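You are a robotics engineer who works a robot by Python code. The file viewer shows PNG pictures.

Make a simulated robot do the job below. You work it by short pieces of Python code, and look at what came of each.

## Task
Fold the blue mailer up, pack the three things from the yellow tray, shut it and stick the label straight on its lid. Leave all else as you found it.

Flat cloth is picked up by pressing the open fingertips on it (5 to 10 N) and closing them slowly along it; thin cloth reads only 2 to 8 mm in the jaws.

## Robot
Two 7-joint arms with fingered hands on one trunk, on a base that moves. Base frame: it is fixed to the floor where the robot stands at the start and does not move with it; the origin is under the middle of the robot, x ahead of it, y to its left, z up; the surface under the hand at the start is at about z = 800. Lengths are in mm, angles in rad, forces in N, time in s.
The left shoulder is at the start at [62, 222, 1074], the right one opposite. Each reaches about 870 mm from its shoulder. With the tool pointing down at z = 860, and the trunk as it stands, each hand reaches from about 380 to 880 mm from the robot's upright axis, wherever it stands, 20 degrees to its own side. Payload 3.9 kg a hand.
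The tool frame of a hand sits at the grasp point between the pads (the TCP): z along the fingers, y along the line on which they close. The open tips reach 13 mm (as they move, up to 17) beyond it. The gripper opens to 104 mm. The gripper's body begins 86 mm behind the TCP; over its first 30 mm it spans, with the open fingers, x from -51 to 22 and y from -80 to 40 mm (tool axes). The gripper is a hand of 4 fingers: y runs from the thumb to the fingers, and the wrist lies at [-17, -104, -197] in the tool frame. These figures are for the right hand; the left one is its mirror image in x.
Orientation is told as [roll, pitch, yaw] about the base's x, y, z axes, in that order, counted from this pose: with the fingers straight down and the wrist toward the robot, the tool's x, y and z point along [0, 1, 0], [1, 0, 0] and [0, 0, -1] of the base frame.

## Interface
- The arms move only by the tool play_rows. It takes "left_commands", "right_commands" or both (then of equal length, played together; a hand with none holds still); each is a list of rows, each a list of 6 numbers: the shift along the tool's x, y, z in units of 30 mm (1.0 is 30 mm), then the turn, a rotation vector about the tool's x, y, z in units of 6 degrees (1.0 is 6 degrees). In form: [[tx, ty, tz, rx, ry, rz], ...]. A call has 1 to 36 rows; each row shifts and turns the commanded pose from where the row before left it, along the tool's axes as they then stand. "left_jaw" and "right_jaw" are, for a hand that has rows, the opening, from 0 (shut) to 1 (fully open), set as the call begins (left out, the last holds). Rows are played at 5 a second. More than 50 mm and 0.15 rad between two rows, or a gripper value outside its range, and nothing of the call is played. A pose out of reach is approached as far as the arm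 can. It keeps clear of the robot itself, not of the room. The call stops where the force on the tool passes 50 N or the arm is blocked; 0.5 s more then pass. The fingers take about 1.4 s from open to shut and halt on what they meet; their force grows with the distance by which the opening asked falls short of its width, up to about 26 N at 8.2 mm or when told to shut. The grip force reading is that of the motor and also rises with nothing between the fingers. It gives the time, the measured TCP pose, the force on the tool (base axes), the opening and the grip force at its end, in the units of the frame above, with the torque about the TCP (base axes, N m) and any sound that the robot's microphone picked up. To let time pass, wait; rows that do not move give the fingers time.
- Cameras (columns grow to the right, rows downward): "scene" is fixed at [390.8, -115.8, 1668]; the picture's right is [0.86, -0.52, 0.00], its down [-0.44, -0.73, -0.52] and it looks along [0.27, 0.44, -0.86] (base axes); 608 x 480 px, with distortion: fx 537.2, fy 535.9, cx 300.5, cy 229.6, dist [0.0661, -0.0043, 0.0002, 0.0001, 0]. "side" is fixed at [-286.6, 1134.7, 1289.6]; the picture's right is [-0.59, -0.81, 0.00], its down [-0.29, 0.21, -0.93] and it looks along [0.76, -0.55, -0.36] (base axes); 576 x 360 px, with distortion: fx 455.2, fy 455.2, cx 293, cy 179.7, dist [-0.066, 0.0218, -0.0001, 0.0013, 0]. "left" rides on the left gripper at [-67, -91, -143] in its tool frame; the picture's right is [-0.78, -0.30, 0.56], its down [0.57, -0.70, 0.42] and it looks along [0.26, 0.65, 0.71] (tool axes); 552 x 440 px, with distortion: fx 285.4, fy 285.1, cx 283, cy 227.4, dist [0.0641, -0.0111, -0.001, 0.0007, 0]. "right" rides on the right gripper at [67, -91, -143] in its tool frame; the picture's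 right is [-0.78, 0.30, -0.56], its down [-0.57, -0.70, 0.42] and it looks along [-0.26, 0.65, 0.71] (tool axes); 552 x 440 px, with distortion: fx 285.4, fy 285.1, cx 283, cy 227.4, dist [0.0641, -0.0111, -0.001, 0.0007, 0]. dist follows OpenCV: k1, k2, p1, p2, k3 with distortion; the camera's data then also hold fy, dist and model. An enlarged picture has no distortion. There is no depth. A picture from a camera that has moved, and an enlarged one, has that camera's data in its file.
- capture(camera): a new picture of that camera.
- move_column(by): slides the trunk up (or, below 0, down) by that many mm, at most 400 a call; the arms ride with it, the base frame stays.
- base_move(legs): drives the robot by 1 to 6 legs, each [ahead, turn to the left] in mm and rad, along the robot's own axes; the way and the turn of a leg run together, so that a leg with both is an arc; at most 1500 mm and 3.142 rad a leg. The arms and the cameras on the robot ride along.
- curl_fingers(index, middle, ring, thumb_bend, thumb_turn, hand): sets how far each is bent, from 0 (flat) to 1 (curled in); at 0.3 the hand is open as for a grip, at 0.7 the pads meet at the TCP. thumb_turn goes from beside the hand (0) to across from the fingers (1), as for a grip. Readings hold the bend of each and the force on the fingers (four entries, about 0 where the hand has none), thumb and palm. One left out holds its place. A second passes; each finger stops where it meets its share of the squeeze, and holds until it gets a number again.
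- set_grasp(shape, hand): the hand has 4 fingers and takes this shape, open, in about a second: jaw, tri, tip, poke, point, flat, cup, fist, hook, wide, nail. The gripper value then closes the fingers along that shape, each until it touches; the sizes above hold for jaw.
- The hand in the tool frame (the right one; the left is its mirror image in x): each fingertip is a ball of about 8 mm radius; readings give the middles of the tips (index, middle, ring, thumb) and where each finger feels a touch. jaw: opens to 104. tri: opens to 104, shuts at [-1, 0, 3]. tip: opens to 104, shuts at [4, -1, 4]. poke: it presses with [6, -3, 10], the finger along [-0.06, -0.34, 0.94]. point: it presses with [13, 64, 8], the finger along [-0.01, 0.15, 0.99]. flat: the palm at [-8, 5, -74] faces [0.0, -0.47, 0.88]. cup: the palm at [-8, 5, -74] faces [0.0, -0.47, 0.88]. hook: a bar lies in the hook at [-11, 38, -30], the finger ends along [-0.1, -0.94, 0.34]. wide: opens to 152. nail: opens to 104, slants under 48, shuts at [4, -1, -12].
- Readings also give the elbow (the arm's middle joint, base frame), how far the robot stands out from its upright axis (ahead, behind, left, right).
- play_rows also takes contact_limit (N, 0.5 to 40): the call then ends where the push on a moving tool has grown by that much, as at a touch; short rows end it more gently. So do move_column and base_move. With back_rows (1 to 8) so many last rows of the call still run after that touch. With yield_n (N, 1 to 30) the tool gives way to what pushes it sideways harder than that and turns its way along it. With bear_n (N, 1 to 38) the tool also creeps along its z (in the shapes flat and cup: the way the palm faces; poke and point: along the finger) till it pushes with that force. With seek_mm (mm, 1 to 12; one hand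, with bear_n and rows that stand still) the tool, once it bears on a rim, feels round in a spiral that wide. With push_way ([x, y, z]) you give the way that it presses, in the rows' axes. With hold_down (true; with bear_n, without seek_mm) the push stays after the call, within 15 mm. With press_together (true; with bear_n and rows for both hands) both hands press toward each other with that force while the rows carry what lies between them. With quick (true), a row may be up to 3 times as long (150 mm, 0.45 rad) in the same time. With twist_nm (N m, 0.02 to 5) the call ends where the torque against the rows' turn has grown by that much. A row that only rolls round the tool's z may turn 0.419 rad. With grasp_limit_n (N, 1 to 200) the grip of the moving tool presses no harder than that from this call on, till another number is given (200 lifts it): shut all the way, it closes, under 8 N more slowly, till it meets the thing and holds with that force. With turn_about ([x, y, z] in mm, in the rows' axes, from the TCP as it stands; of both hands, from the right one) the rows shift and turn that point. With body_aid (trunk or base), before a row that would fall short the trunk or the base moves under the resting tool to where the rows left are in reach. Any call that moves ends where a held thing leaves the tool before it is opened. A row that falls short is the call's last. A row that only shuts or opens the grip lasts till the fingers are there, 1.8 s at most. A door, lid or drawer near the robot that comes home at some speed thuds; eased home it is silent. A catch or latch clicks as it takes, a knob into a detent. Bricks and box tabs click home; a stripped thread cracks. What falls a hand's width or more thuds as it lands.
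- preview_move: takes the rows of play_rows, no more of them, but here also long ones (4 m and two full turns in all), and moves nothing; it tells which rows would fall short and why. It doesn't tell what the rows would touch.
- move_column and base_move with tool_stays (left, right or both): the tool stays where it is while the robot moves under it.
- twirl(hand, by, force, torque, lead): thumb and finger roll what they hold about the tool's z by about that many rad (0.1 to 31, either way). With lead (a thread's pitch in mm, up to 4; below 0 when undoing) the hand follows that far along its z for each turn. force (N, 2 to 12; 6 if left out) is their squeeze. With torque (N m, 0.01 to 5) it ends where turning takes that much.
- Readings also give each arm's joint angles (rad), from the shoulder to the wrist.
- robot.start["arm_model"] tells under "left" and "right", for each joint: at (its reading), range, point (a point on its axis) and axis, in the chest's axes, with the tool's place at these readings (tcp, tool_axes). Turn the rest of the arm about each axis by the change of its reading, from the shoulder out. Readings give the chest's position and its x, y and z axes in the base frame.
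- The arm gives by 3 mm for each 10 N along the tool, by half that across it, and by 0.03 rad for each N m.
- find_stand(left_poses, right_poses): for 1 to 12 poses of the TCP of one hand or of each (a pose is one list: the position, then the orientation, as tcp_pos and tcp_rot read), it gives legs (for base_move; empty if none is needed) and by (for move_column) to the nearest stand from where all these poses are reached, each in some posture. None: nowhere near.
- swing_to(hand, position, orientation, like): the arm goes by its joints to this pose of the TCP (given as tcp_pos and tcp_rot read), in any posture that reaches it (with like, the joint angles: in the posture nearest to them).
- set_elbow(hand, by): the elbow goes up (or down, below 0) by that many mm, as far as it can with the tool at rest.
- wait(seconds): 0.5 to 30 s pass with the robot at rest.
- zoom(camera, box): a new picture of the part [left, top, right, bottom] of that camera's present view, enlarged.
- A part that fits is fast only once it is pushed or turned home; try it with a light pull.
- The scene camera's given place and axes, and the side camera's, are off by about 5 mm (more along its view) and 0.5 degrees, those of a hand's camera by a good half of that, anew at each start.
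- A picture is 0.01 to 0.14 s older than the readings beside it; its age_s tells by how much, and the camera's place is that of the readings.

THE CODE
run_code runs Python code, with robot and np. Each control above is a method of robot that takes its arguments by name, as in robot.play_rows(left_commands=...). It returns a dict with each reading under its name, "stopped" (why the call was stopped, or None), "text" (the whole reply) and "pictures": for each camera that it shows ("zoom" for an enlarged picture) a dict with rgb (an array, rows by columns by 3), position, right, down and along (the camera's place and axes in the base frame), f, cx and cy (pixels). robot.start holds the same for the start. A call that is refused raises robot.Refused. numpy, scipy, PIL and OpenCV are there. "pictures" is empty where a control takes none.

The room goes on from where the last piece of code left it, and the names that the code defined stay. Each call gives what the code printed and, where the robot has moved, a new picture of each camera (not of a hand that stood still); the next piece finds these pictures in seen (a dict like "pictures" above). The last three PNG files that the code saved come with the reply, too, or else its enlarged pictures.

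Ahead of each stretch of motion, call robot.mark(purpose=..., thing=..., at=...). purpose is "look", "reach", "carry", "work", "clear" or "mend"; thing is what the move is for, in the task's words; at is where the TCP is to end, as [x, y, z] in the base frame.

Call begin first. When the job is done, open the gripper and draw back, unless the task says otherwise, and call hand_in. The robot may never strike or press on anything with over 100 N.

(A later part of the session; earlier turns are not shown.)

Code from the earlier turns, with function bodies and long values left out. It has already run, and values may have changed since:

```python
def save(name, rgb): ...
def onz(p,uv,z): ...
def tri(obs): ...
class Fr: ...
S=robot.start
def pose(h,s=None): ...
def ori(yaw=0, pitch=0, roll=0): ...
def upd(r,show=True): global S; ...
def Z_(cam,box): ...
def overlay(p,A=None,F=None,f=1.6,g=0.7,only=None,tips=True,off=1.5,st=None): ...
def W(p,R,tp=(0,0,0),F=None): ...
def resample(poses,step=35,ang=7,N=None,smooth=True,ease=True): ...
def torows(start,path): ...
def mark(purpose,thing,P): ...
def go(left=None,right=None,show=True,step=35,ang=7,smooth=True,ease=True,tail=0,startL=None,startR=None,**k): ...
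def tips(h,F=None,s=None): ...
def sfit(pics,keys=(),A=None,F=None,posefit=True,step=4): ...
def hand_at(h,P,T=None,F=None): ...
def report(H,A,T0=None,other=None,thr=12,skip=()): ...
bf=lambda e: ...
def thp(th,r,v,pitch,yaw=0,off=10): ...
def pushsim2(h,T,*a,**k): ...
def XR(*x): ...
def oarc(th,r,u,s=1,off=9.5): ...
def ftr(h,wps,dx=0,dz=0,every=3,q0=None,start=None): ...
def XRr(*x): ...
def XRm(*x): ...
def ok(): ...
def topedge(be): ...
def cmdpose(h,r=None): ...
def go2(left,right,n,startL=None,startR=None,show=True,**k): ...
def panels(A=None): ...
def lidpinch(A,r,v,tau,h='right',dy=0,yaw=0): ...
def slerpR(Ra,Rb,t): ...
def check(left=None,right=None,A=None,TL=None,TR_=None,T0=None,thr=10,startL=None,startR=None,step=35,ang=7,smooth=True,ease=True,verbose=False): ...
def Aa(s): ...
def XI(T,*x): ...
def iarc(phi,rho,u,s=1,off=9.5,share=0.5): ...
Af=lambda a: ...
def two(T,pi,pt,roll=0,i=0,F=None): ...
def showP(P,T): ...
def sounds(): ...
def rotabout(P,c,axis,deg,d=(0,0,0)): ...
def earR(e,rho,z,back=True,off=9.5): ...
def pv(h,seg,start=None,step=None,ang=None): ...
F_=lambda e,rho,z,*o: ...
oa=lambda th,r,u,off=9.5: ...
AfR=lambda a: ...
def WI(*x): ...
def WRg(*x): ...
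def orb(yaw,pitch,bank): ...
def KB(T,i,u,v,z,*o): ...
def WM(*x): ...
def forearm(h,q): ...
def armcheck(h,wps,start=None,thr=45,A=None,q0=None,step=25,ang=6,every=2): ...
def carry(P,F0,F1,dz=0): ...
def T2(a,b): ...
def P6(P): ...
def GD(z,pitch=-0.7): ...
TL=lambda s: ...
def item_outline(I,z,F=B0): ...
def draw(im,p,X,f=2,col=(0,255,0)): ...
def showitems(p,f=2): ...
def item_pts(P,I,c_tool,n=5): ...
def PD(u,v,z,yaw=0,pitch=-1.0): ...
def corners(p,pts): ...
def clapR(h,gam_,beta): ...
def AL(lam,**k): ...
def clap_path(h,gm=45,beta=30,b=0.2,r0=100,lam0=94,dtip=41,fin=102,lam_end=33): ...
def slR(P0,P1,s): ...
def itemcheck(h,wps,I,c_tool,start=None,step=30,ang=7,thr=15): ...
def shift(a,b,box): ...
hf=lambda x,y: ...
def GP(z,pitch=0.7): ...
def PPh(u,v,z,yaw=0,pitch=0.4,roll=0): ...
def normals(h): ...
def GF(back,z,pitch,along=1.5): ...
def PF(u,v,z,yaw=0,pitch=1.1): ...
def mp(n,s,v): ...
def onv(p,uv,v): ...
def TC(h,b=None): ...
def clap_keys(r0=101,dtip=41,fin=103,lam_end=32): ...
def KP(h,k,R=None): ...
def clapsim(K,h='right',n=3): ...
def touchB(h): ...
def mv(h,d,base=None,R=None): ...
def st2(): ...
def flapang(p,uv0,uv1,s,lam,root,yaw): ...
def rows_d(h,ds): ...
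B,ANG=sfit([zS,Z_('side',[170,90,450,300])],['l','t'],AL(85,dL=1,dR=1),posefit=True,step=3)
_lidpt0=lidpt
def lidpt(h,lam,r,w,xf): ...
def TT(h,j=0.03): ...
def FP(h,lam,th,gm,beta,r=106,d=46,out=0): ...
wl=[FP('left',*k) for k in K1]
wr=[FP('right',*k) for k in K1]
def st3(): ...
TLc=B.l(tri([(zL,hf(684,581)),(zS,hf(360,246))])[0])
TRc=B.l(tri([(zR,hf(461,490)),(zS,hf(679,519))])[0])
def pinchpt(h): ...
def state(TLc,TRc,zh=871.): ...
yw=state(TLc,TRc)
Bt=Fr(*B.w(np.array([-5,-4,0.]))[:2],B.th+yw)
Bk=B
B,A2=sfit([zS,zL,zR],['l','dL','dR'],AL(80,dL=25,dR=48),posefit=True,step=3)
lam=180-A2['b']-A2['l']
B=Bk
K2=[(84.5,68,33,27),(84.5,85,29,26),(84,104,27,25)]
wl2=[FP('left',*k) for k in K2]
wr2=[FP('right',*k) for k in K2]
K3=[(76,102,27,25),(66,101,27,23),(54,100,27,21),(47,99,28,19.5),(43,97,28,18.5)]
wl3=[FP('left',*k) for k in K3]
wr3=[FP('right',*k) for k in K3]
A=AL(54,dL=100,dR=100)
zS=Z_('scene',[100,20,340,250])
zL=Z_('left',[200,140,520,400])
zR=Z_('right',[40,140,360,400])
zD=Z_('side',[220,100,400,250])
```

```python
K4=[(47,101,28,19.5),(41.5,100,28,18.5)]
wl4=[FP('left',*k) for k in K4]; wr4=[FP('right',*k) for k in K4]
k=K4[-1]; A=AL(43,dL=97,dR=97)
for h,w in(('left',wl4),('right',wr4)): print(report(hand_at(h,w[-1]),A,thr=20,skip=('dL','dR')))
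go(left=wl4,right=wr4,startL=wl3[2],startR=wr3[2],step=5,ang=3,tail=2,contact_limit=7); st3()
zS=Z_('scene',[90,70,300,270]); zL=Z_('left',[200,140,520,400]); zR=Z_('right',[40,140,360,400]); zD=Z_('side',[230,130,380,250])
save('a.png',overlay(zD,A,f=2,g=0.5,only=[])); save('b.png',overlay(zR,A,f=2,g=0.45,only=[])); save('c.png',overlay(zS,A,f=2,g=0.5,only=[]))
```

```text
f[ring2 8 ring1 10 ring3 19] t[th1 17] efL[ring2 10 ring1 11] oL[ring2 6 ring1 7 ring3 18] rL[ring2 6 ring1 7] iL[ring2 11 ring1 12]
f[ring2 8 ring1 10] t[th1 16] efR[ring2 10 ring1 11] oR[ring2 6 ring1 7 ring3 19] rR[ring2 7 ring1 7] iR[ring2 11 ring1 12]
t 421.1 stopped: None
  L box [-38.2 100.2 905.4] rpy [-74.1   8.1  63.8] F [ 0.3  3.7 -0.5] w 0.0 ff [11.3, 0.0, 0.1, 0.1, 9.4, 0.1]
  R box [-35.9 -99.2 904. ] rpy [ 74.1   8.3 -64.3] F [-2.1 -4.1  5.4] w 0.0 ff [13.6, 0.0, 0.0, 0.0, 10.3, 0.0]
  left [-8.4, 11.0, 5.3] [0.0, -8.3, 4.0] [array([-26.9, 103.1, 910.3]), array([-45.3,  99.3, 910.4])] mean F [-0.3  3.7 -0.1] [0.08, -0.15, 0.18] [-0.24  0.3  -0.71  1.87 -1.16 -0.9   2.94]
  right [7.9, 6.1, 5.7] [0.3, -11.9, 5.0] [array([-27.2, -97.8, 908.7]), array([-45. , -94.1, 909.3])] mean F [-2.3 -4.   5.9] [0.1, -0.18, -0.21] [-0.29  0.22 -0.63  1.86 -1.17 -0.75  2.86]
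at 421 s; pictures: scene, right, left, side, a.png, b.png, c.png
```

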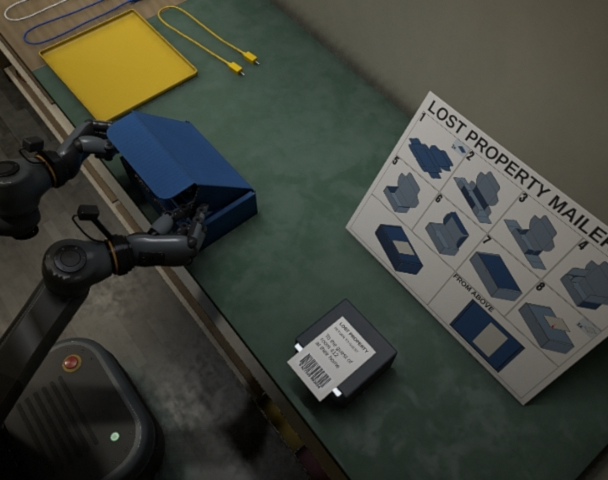

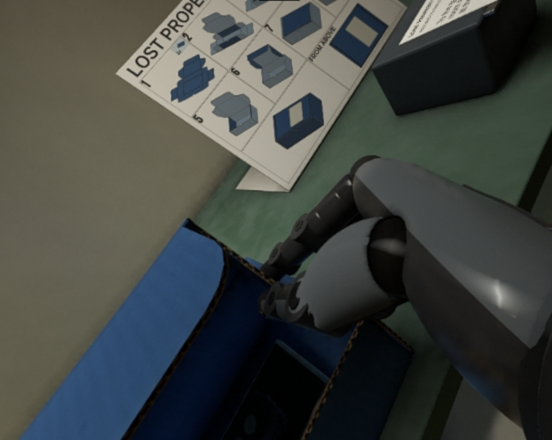

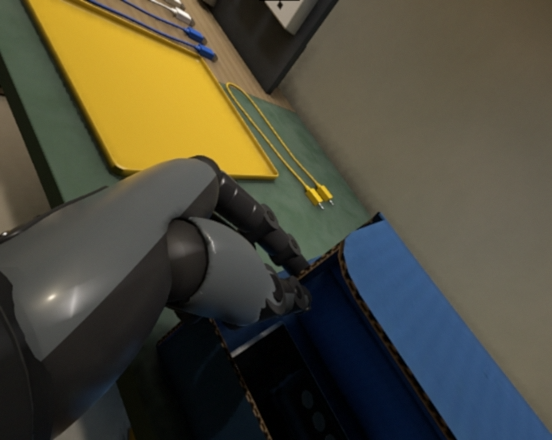

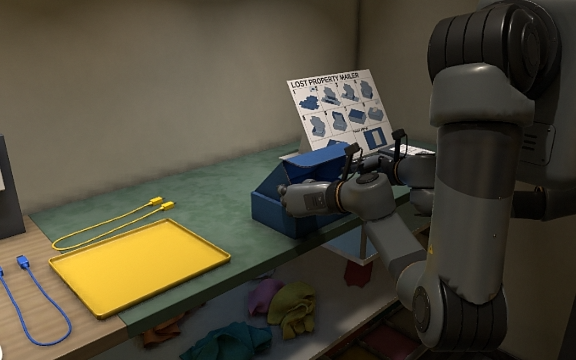

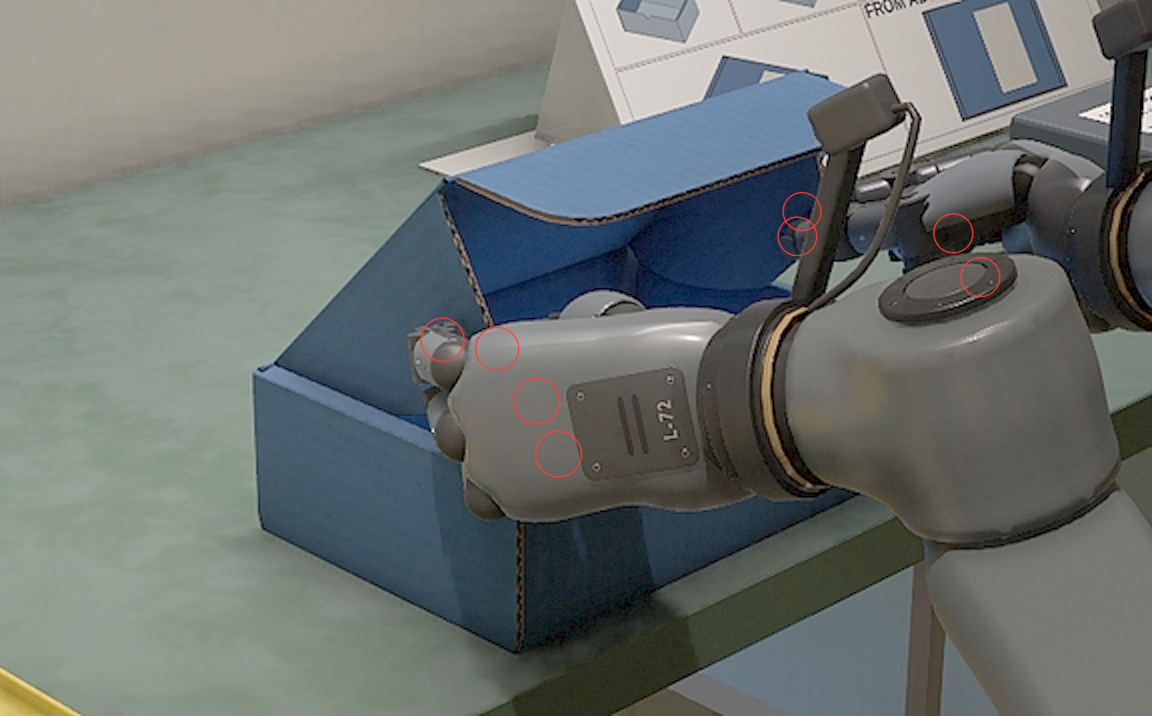

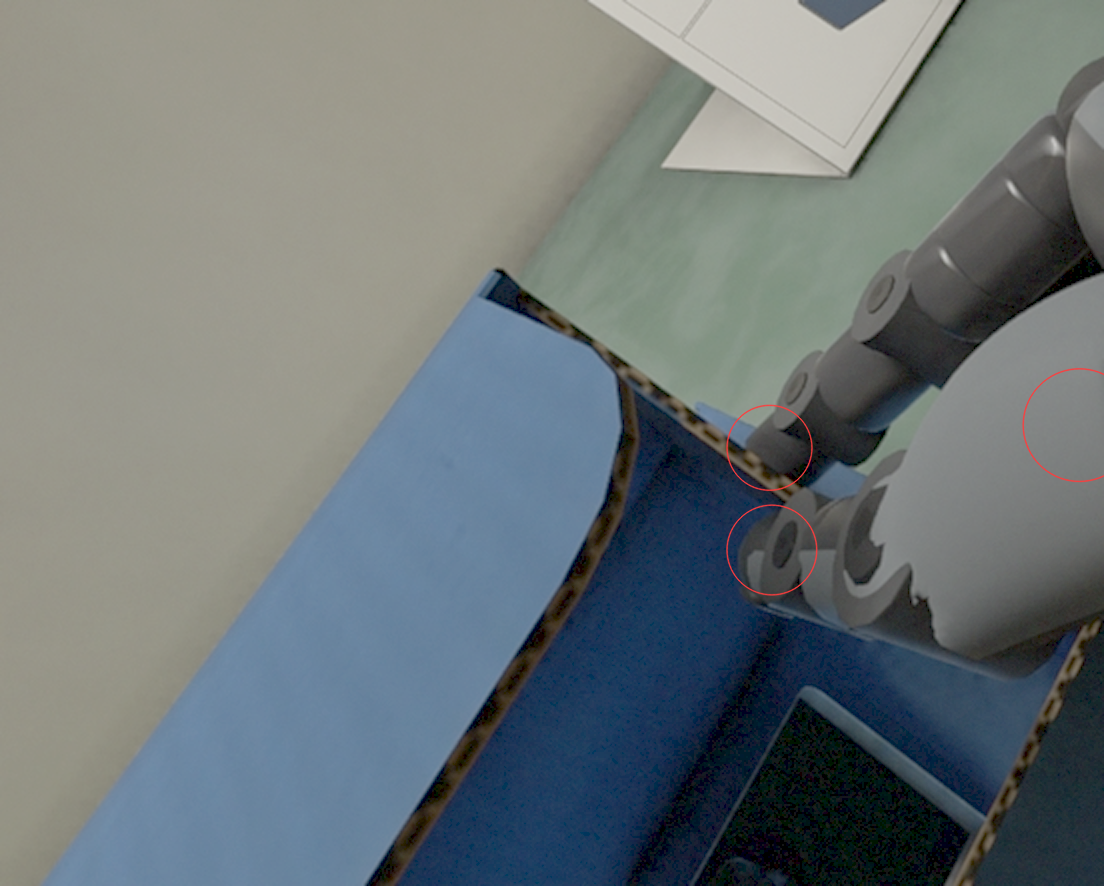

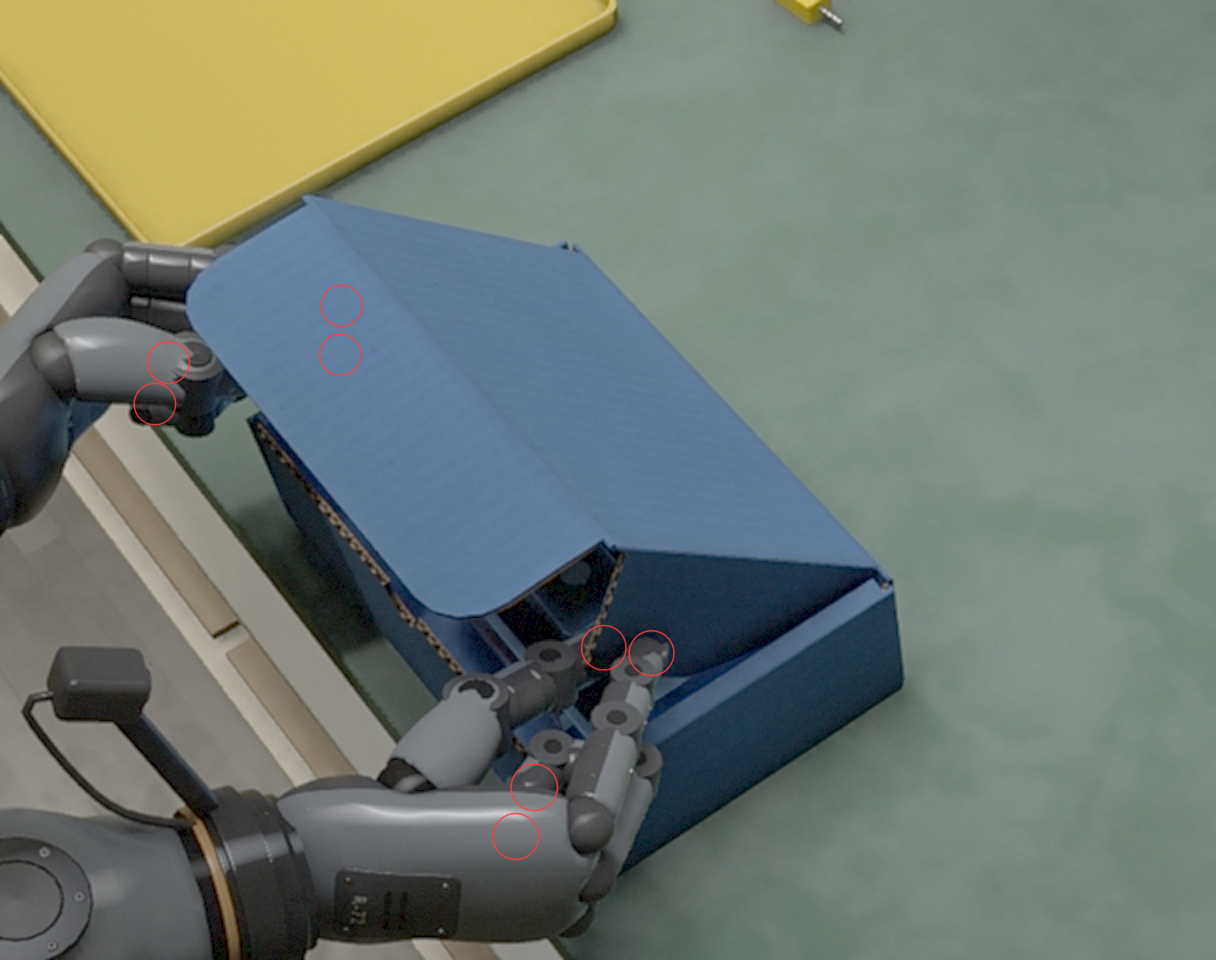

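```python
zS=Z_('scene',[90,70,300,270]); zD=Z_('side',[230,130,380,250])
B=Fr(*B.w(np.array([0,3,0.]))[:2],B.th); ANG.update(AL(43,dL=95,dR=99,t=46,f=86,b=89))
ANG['l']=180-43-89
B,ANG=sfit([zS,zD],['l','t','f'],ANG,posefit=True,step=3); print('lam',180-ANG['b']-ANG['l'])
for nm,o in {'TL':[(zS,hf(305,196)),(zD,hf(444,178))],'TR':[(zS,hf(607,541)),(zR,hf(499,270))],'hingeL':[(zS,hf(578,251)),(zD,hf(276,364))]}.items():
    X,res=tri(o); print(nm,B.l(X).round(1),res)
PP=panels(); print('model',mp('l',284.3,102.3).round(1),mp('l',141.3,102.3).round(1),mp('t',345.8,77).round(1))
save('a.png',overlay(zD,f=2,g=0.5)); save('c.png',overlay(zS,f=2,g=0.5))
```

```text
pose in B0 [-43.6  -6.2] 0.14 deg {'l': np.float64(45.5), 't': np.float64(46.5), 'f': np.float64(89.7)} cost 3056 -> 997
lam 45.536939255952035
TL [-24.8 101.7 972.2] [0.1, 0.1]
TR [ -28.2 -101.6  972.6] [1.7, 1.7]
hingeL [ 74.1 102.5 871.2] [0.9, 0.9]
model [-25.7 102.3 971.5] [ 74.5 102.3 869.5] [-87.2  77.  970.5]
at 421 s; pictures: a.png, c.png
```

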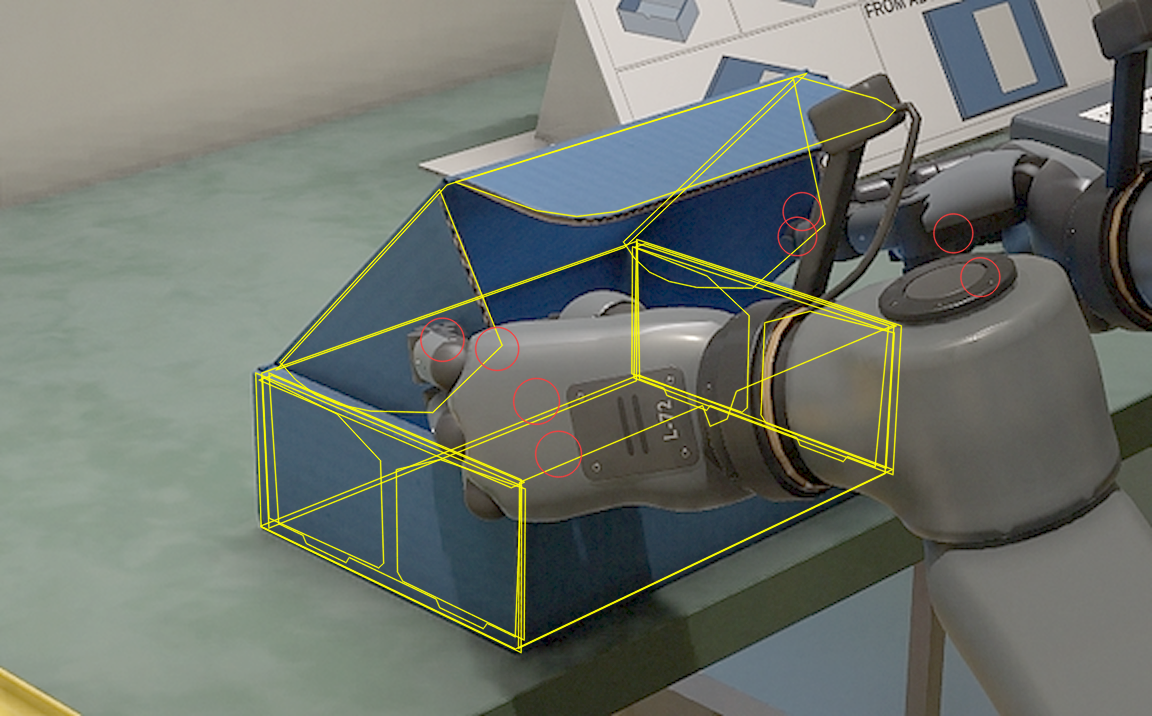

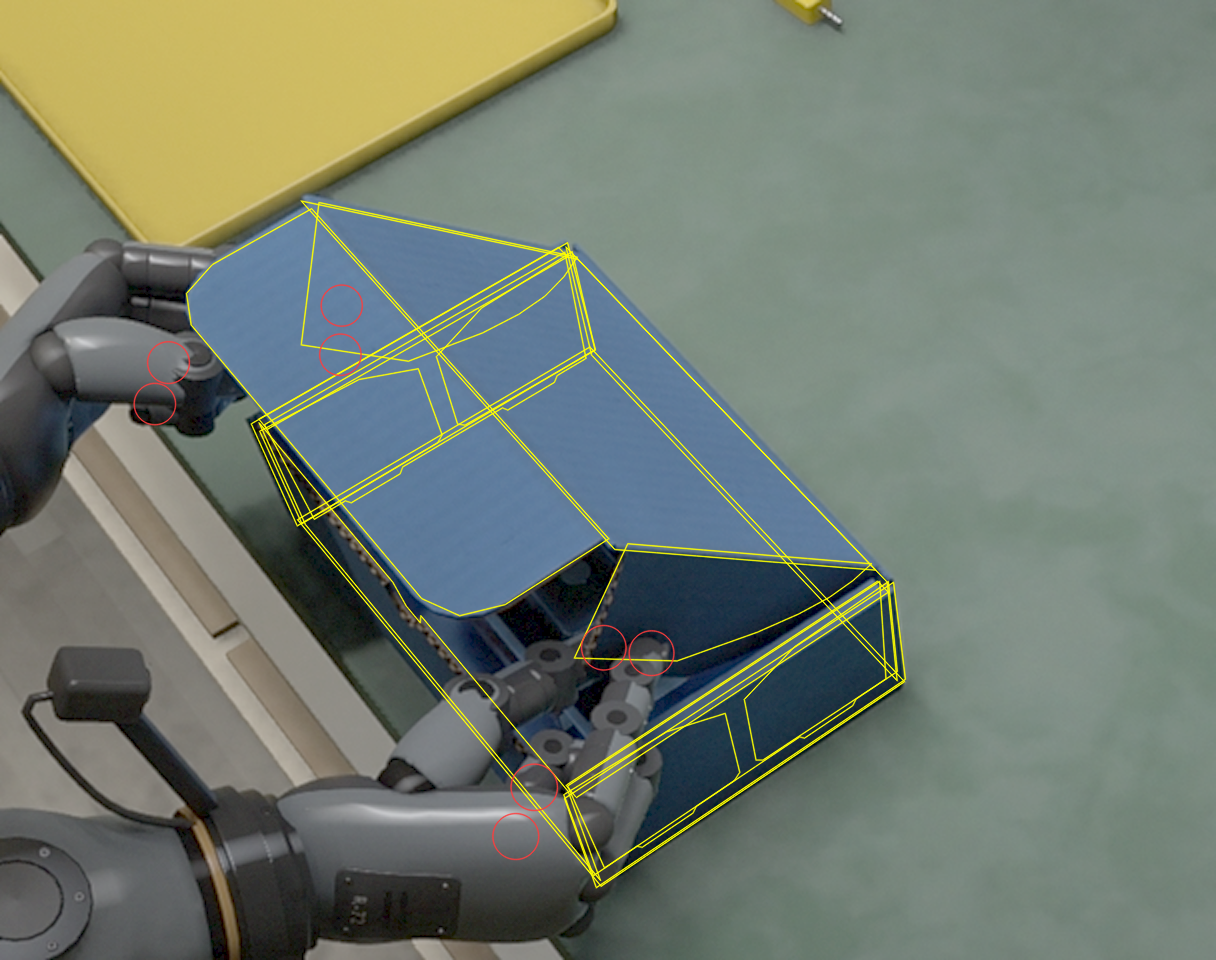

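```python
ANG.update(dL=91,dR=94,f=88)
def lidp(lam,r,v,xf): p=_lidpt0('left',lam,r,0,xf); p[1]=v; p[2]+=0.7; return p
nailL=np.array([-3,0,13.])
def LP(lam,r=50,v=22,up_=0,yaw=-75,pitch=12): return W(lidp(lam,r,v,-1.5-up_),ori(yaw,pitch,0),nailL)
pL=pose('left'); eL=LP(45,up_=14)
wLa=[(pL[0]-22*pL[1][:,2]+[0,0,1],pL[1]),mv('left',(-32,-42,18))]
wLb=[W((-40,175,965),slR(pL,eL,0.3)),W((20,115,990),slR(pL,eL,0.75)),W((58,42,960),slR(pL,eL,1)),eL]
TLo=TT('left',0.3); TLo[1:3,2]=[-53,-59]
check(left=wLa+wLb,TL=TLo,thr=16,step=25,ang=6); pv('left',wLa+wLb+[LP(30),LP(0)],step=25,ang=6); qL=ftr('left',wLa+wLb+[LP(30),LP(0)],every=2); armcheck('left',wLa+wLb)
def tuckp(lam,t,a,v,off):
    c=lidp(lam,143,v,0); e=np.radians(lam-t); return c+a*np.array([-np.cos(e),0,np.sin(e)])+off*np.array([np.sin(e),0,np.cos(e)])
TRs=TT('right',0.0); TRs[1:3,2]=[-55,-63]; tipR=(TRs[0]+TRs[3])/2
def TP(lam,t,a=40,off=11,v=0,yaw=15,pitch=45): return W(tuckp(lam,t,a,v,off),ori(yaw,pitch,0),tipR)
pR=pose('right'); eR=TP(38,46,off=30)
wRa=[(pR[0]-22*pR[1][:,2]+[0,0,1],pR[1]),mv('right',(-32,-42,18))]
wRb=[W((-95,-150,965),slR(pR,eR,0.35)),W((-95,-70,1000),slR(pR,eR,0.8)),eR]
KT=[(38,46),(37,65),(36,85),(35,100),(33,113),(27,112),(21,110)]
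wT=[TP(*k) for k in KT]
Hl=hand_at('left',LP(35),TT('left',0))
check(right=wRa+wRb,A=AL(38),TR_=TT('right',0.3),TL=TT('left',0),startL=LP(38),thr=16,step=25,ang=6)
pv('right',wRa+wRb+wT,step=25,ang=6); ftr('right',wRa+wRb+wT,every=2); armcheck('right',wRa+wRb+wT)
for k,P in zip(KT,wT): print(k,B.l(P[0]).round(),tuckp(*k,61.5,0,0).round(),report(hand_at('right',P,TRs),AL(k[0],t=k[1]),other=hand_at('left',LP(k[0]),TT('left',0)),thr=12))
```

```text
0 L: dL[idxT 10 thT 13 idx3 15 th3 16] oL[ring2 15] | R: 
1 L: dL[thT 15] | R: 
28 L: l[thT 12 th3 14] | R: 
29 L: l[thT 5 th3 6 th2 9] | R: 
30 rows
31 every row is in reach
dx 0 dz 0 maxerr 0 max joint step 0.11
  q4  2.0  2.1  2.1  2.1  2.1  2.0  2.0  1.9  1.9  1.8  1.7  1.6  1.4  1.3  1.3
  q5 -1.2 -1.2 -1.1 -1.0 -0.9 -0.8 -0.8 -0.7 -0.7 -0.7 -0.8 -0.8 -0.9 -1.0 -1.0
  q6 -0.8 -0.7 -0.5 -0.4 -0.2 -0.1 -0.0  0.1  0.2  0.3  0.4  0.6  0.7  0.8  0.7
  q7  2.9  2.8  2.7  2.6  2.5  2.4  2.3  2.3  2.2  2.2  2.2  2.2  2.1  2.0  2.0
0 L:  | R: f[ring2 16] t[th1 1 th2 2] dR[thT 6 th3 9] oR[ring2 14] rR[ring2 16]
1 L:  | R: t[th2 9 th3 14] dR[thT 11]
18 L:  | R: t[thT 11 th3 13]
19 L:  | R: t[thT 7 th3 10]
20 rows
23 every row is in reach
dx 0 dz 0 maxerr 0 max joint step 0.13
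  q4  1.9  2.0  2.1  2.2  2.2  2.3  2.3  2.3  2.2  2.1  1.9
  q5 -1.2 -1.2 -1.2 -1.2 -1.2 -1.1 -1.1 -1.0 -1.0 -1.0 -1.1
  q6 -0.7 -0.6 -0.6 -0.6 -0.6 -0.6 -0.6 -0.7 -0.8 -0.8 -0.7
  q7  2.8  2.7  2.6  2.4  2.3  2.1  1.8  1.6  1.4  1.3  1.5
(38, 46) [-80.  -5. 966.] [-99.   0. 950.] t[thT -3 th3 -1 th2 3 idxT 7]
(37, 65) [-81.  -5. 950.] [-94.   0. 927.] t[thT -0 th3 3 idxT 4 idx3 9]
(36, 85) [-77.  -5. 934.] [-82.   0. 908.] t[idxT 1 thT 2 idx3 5 th3 8]
(35, 100) [-70.  -5. 923.] [-69.   0. 896.] t[idxT -1 idx3 1 thT 4 idx2 5]
(33, 113) [-64.  -5. 913.] [-56.   0. 888.] l[idx2 6 mid1 8 ring1 11] t[idxT -3 idx3 -2 idx2 -1 thT 6]
(27, 112) [-68.  -5. 899.] [-58.   0. 874.] l[idx2 3 mid1 4 ring1 8 mid2 9] t[idxT -4 idx3 -3 idx2 -3 mid1 4]
(21, 110) [-72.  -5. 884.] [-60.   0. 860.] f[thT -0 th3 2] l[idx2 1 mid1 1 ring1 5 idx1 6] t[idx2 -5 idx3 -4 idxT -4 mid1 1]
at 421 s; pictures: scene, side
```

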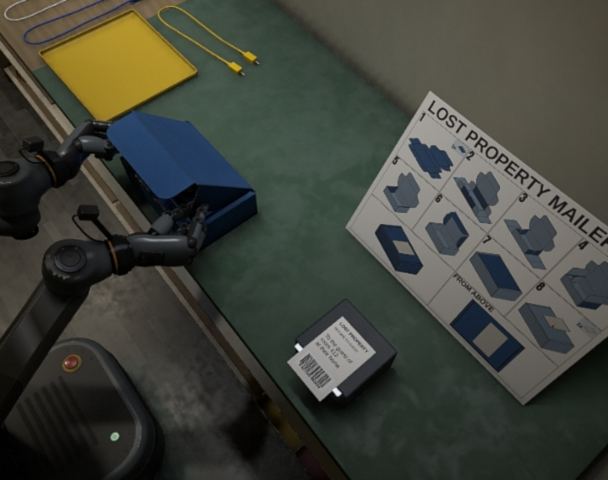

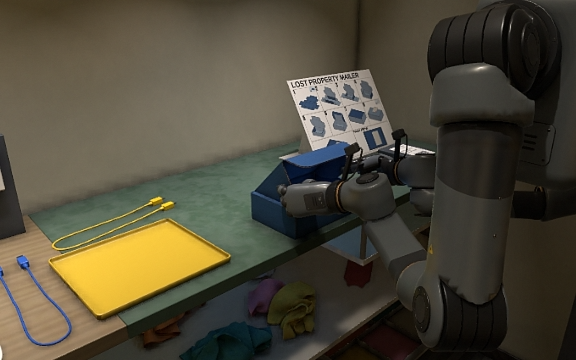

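```python
mark('reach','blue mailer lid',LP(45))
st=cmdpose('left'); rows=[[0]*6]*3+torows(st,resample([st]+wLa,step=16,ang=6))
upd(robot.play_rows(left_commands=rows,left_jaw=0.28)); ok(); print(touchB('right'))
zD=Z_('side',[230,130,380,250]); zS=Z_('scene',[90,70,300,270])
B1,A1=sfit([zS,zD],['l'],ANG,posefit=True,step=3); lam=180-A1['b']-A1['l']; print('lam',lam)
save('a.png',overlay(zD,A1,F=B1,f=2,g=0.5,only=['l'])); save('c.png',overlay(zS,A1,F=B1,f=2,g=0.5,only=['l']))
if lam<51:
    B,ANG=B1,A1; eL=LP(lam,up_=10); pL=pose('left')
    wLb=[W((-40,175,965),slR(pL,eL,0.3)),W((20,115,990),slR(pL,eL,0.75)),W((58,42,960),slR(pL,eL,1)),eL]
    go(left=wLb,step=32,ang=7,left_jaw=0.0); ok(); print(S['left_joint angles'],touchB('right'))
    zD=Z_('side',[230,130,380,250]); save('b.png',overlay(zD,f=2,g=0.5,only=['l']))
```

```text
t 425.0 stopped: None
  L box [-68.4 137.6 922. ] rpy [-73.9   8.4  63.4] F [-0.3 -0.6  0.2] w 27.8 ff [0.0, 0.0, 0.0, 0.1, 0.1, 0.0]
  R box [ -33.1 -100.2  901.5] rpy [ 73.9   8.4 -63.5] F [-0.7 -1.1  2.1] w 0.0 ff [10.2, 0.0, 0.0, 0.0, 8.7, 0.0]
[array([-23.8, -98.8, 905.9]), array([-43.1, -96. , 907.2])]
pose in B0 [-43.9   1. ] 1.20 deg {'l': np.float64(46.8)} cost 3242 -> 1091
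lam 44.17629928626213
t 430.2 stopped: None
  L box [ 48.1  26.1 928. ] rpy [ -0.2 -12.  -74.9] F [-0.   0.5 -0.1] w 0.0 ff [0.0, 0.0, 0.1, 0.1, 0.0, 0.1]
  R box [ -34.5 -106.3  901.1] rpy [ 73.9   8.4 -64.6] F [-0.9 -0.3  0.3] w 0.0 ff [8.4, 0.0, 0.0, 0.0, 7.8, 0.0]
[0.864, 0.803, -0.965, 1.292, -1.246, 0.829, 2.121] [array([ -26.3, -104.8,  905.9]), array([ -42.7, -102.2,  906.4])]
at 430 s; pictures: scene, left, side, a.png, c.png, b.png
```

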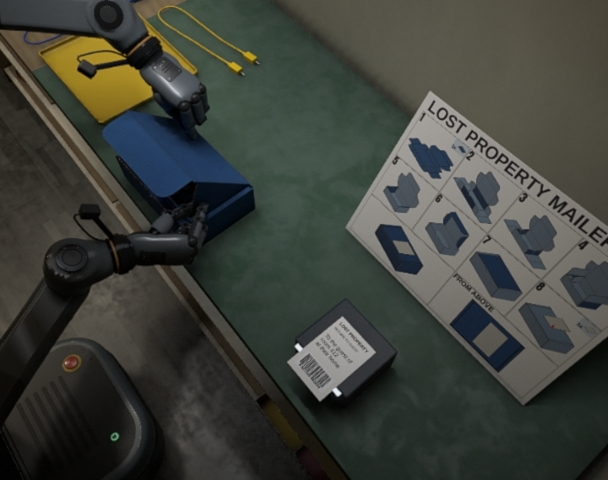

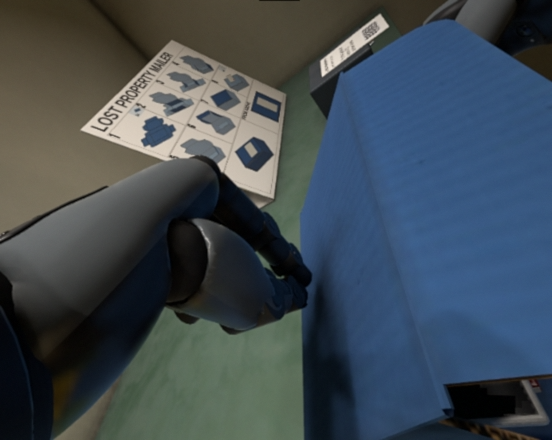

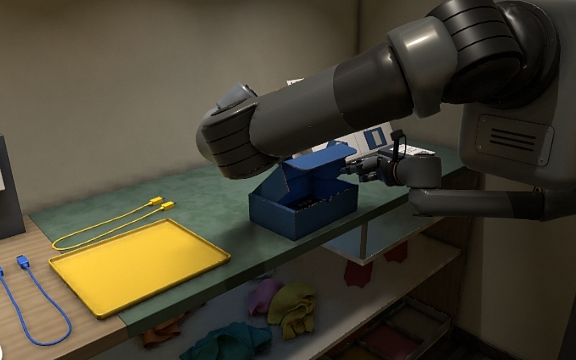

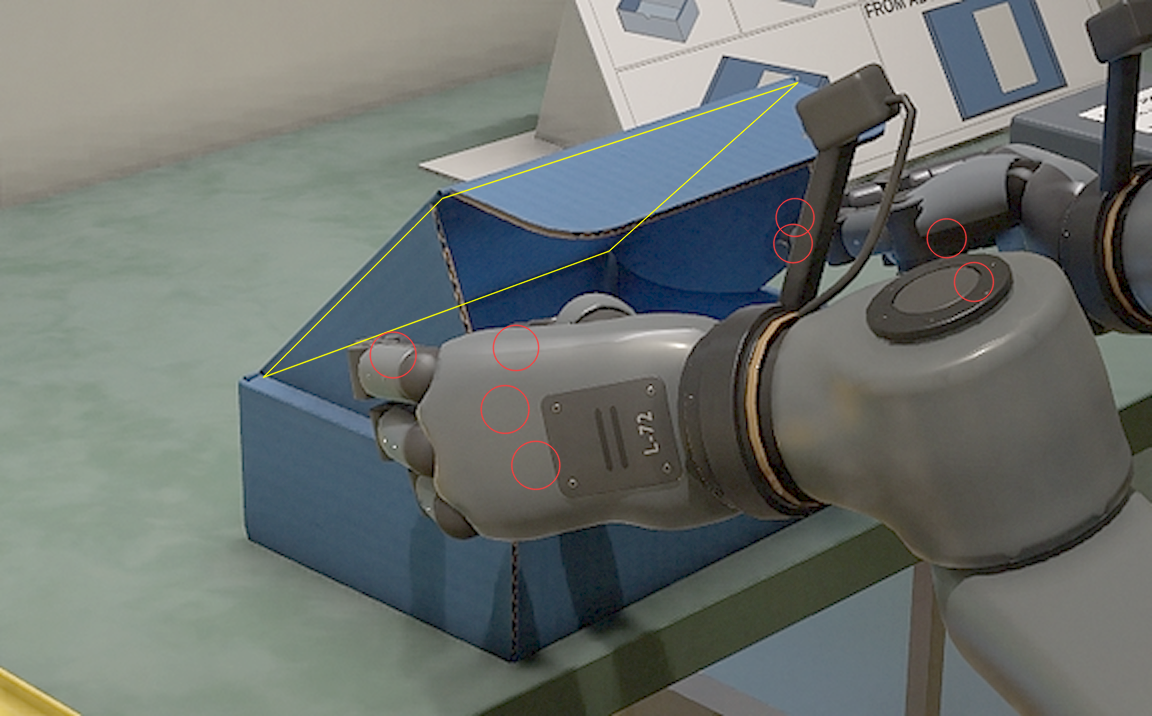

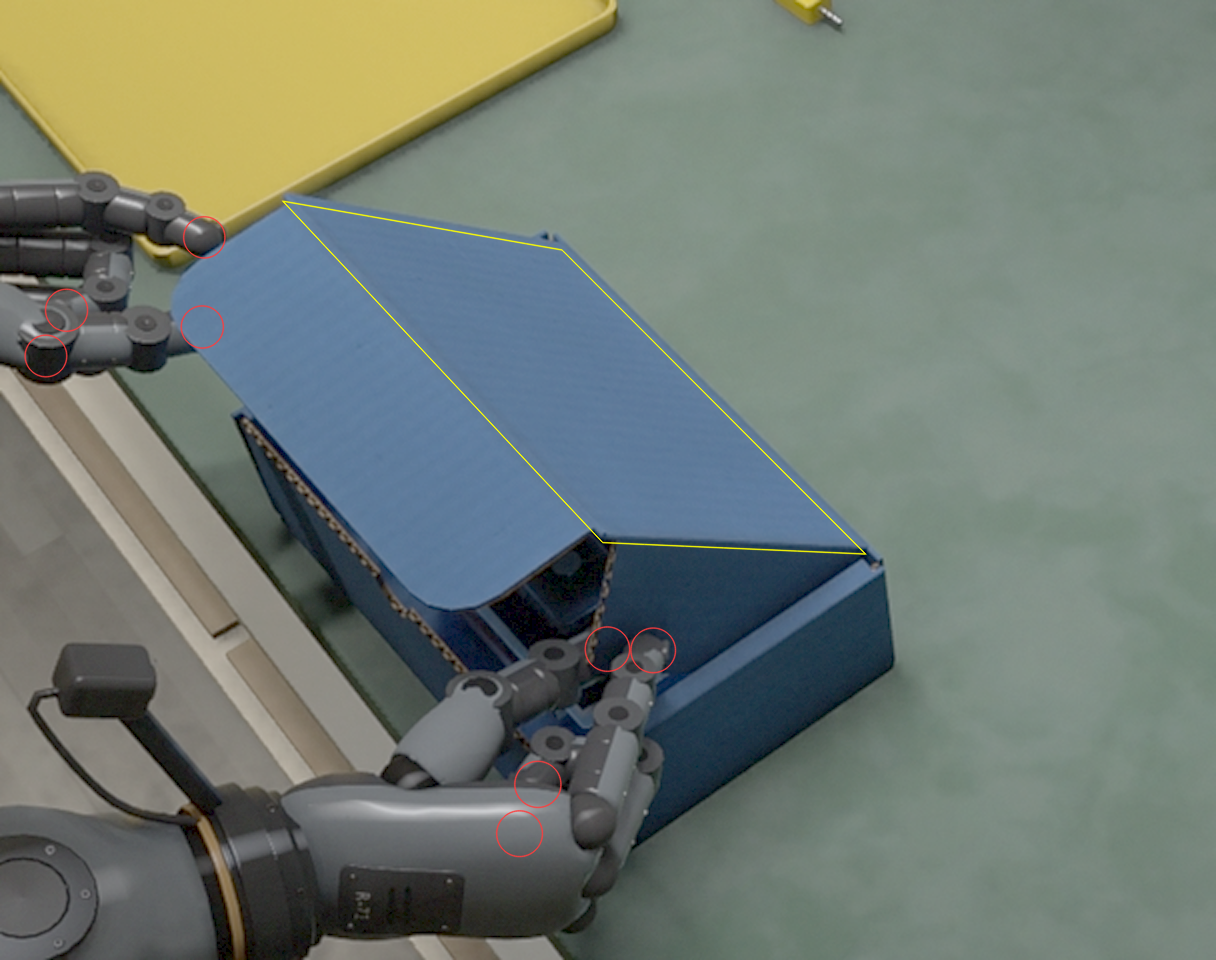

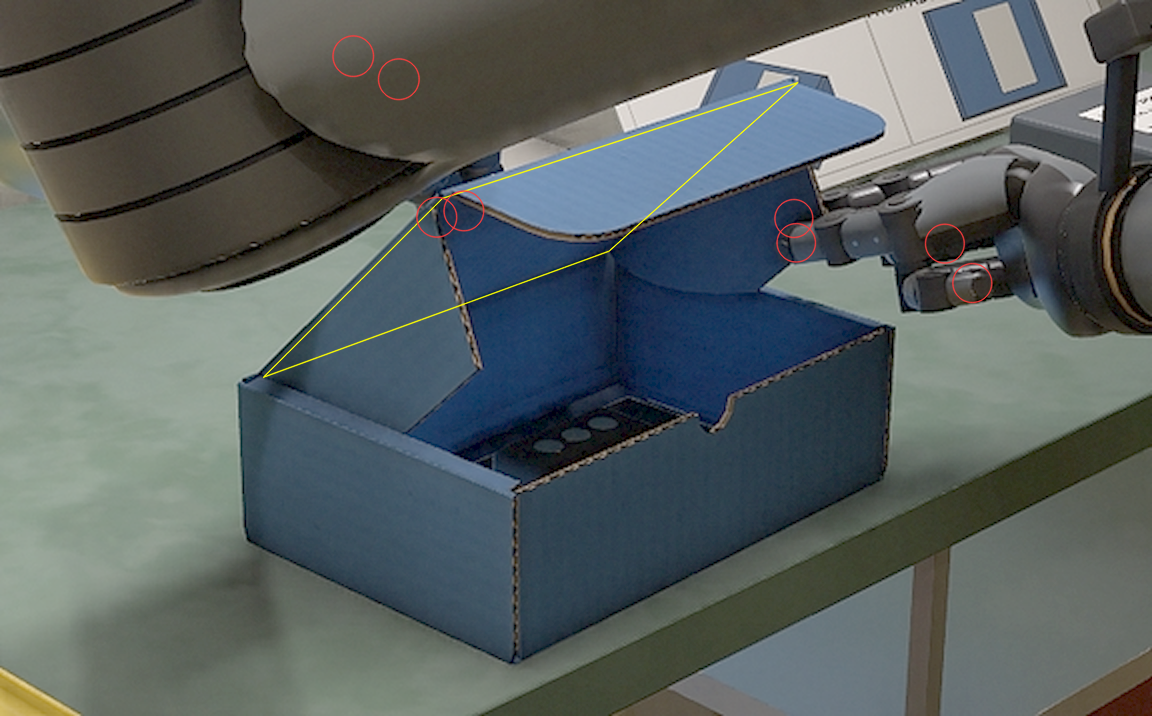

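```python
go(left=[LP(44,up_=-2.5)],step=3,ease=False,contact_limit=2.0); print(touchB('left'),tips('left')[[0,3]]); normals('left')
def lidcoords(q,lam):
    a=np.radians(lam); d=q-lidp(lam,0,0,0); return np.round([d@[-np.cos(a),0,np.sin(a)],d[1],d@[np.sin(a),0,np.cos(a)]],1)
print([lidcoords(t,44.2) for t in touchB('left')])
pR=pose('right'); wRa=[(pR[0]-22*pR[1][:,2]+[0,0,1],pR[1]),mv('right',(-32,-44,16))]
mark('reach','blue mailer tuck flap',TP(38,46))
st=cmdpose('right'); rows=[[0]*6]*3+torows(st,resample([st]+wRa,step=16,ang=6))
upd(robot.play_rows(right_commands=rows,right_jaw=0.28)); ok()
zD=Z_('side',[230,130,380,250]); zS=Z_('scene',[90,70,300,270])
B1,A1=sfit([zS,zD],['l','t'],ANG,posefit=True,step=3); lam=180-A1['b']-A1['l']; print('lam',lam)
save('a.png',overlay(zD,A1,F=B1,f=2,g=0.5,only=['l','t','f'])); save('c.png',overlay(zS,A1,F=B1,f=2,g=0.5,only=['l','t','f']))
```

```text
t 431.5 stopped: stopped in row 4 (left hand): the force on the tool changed by as much as was asked; the commanded pose now lies on the row's line, as far along as the tool got
  L box [ 44.   26.  922.1] rpy [ -0.1 -12.1 -74.8] F [-0.1  0.2  0.4] w 0.0 ff [0.0, 0.0, 0.0, 0.1, 0.0, 0.1]
  R box [ -34.6 -106.5  901. ] rpy [ 74.    8.5 -64.9] F [-0.3 -0.9  0.5] w 0.0 ff [7.8, 0.0, 0.0, 0.1, 7.5, 0.0]
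[] [[ 38.8  19.6 919.4]
 [ 43.2  30.6 918.3]]
[]
t 434.7 stopped: None
  L box [ 44.1  26.  922.4] rpy [ -0.1 -12.1 -74.8] F [ 1.7 -0.5  1.8] w 0.0 ff [0.1, 0.0, 0.1, 0.0, 0.0, 0.1]
  R box [ -66.4 -150.9  919.6] rpy [ 73.7   8.5 -64.5] F [-0.2 -0.1  0.3] w 29.2 ff [0.0, 0.0, 0.0, 0.1, 0.0, 0.1]
pose in B0 [-45.2   1.7] 1.78 deg {'l': np.float64(46.5), 't': np.float64(47.0)} cost 1668 -> 1179
lam 44.5313822100392
at 435 s; pictures: scene, right, left, side, a.png, c.png
```

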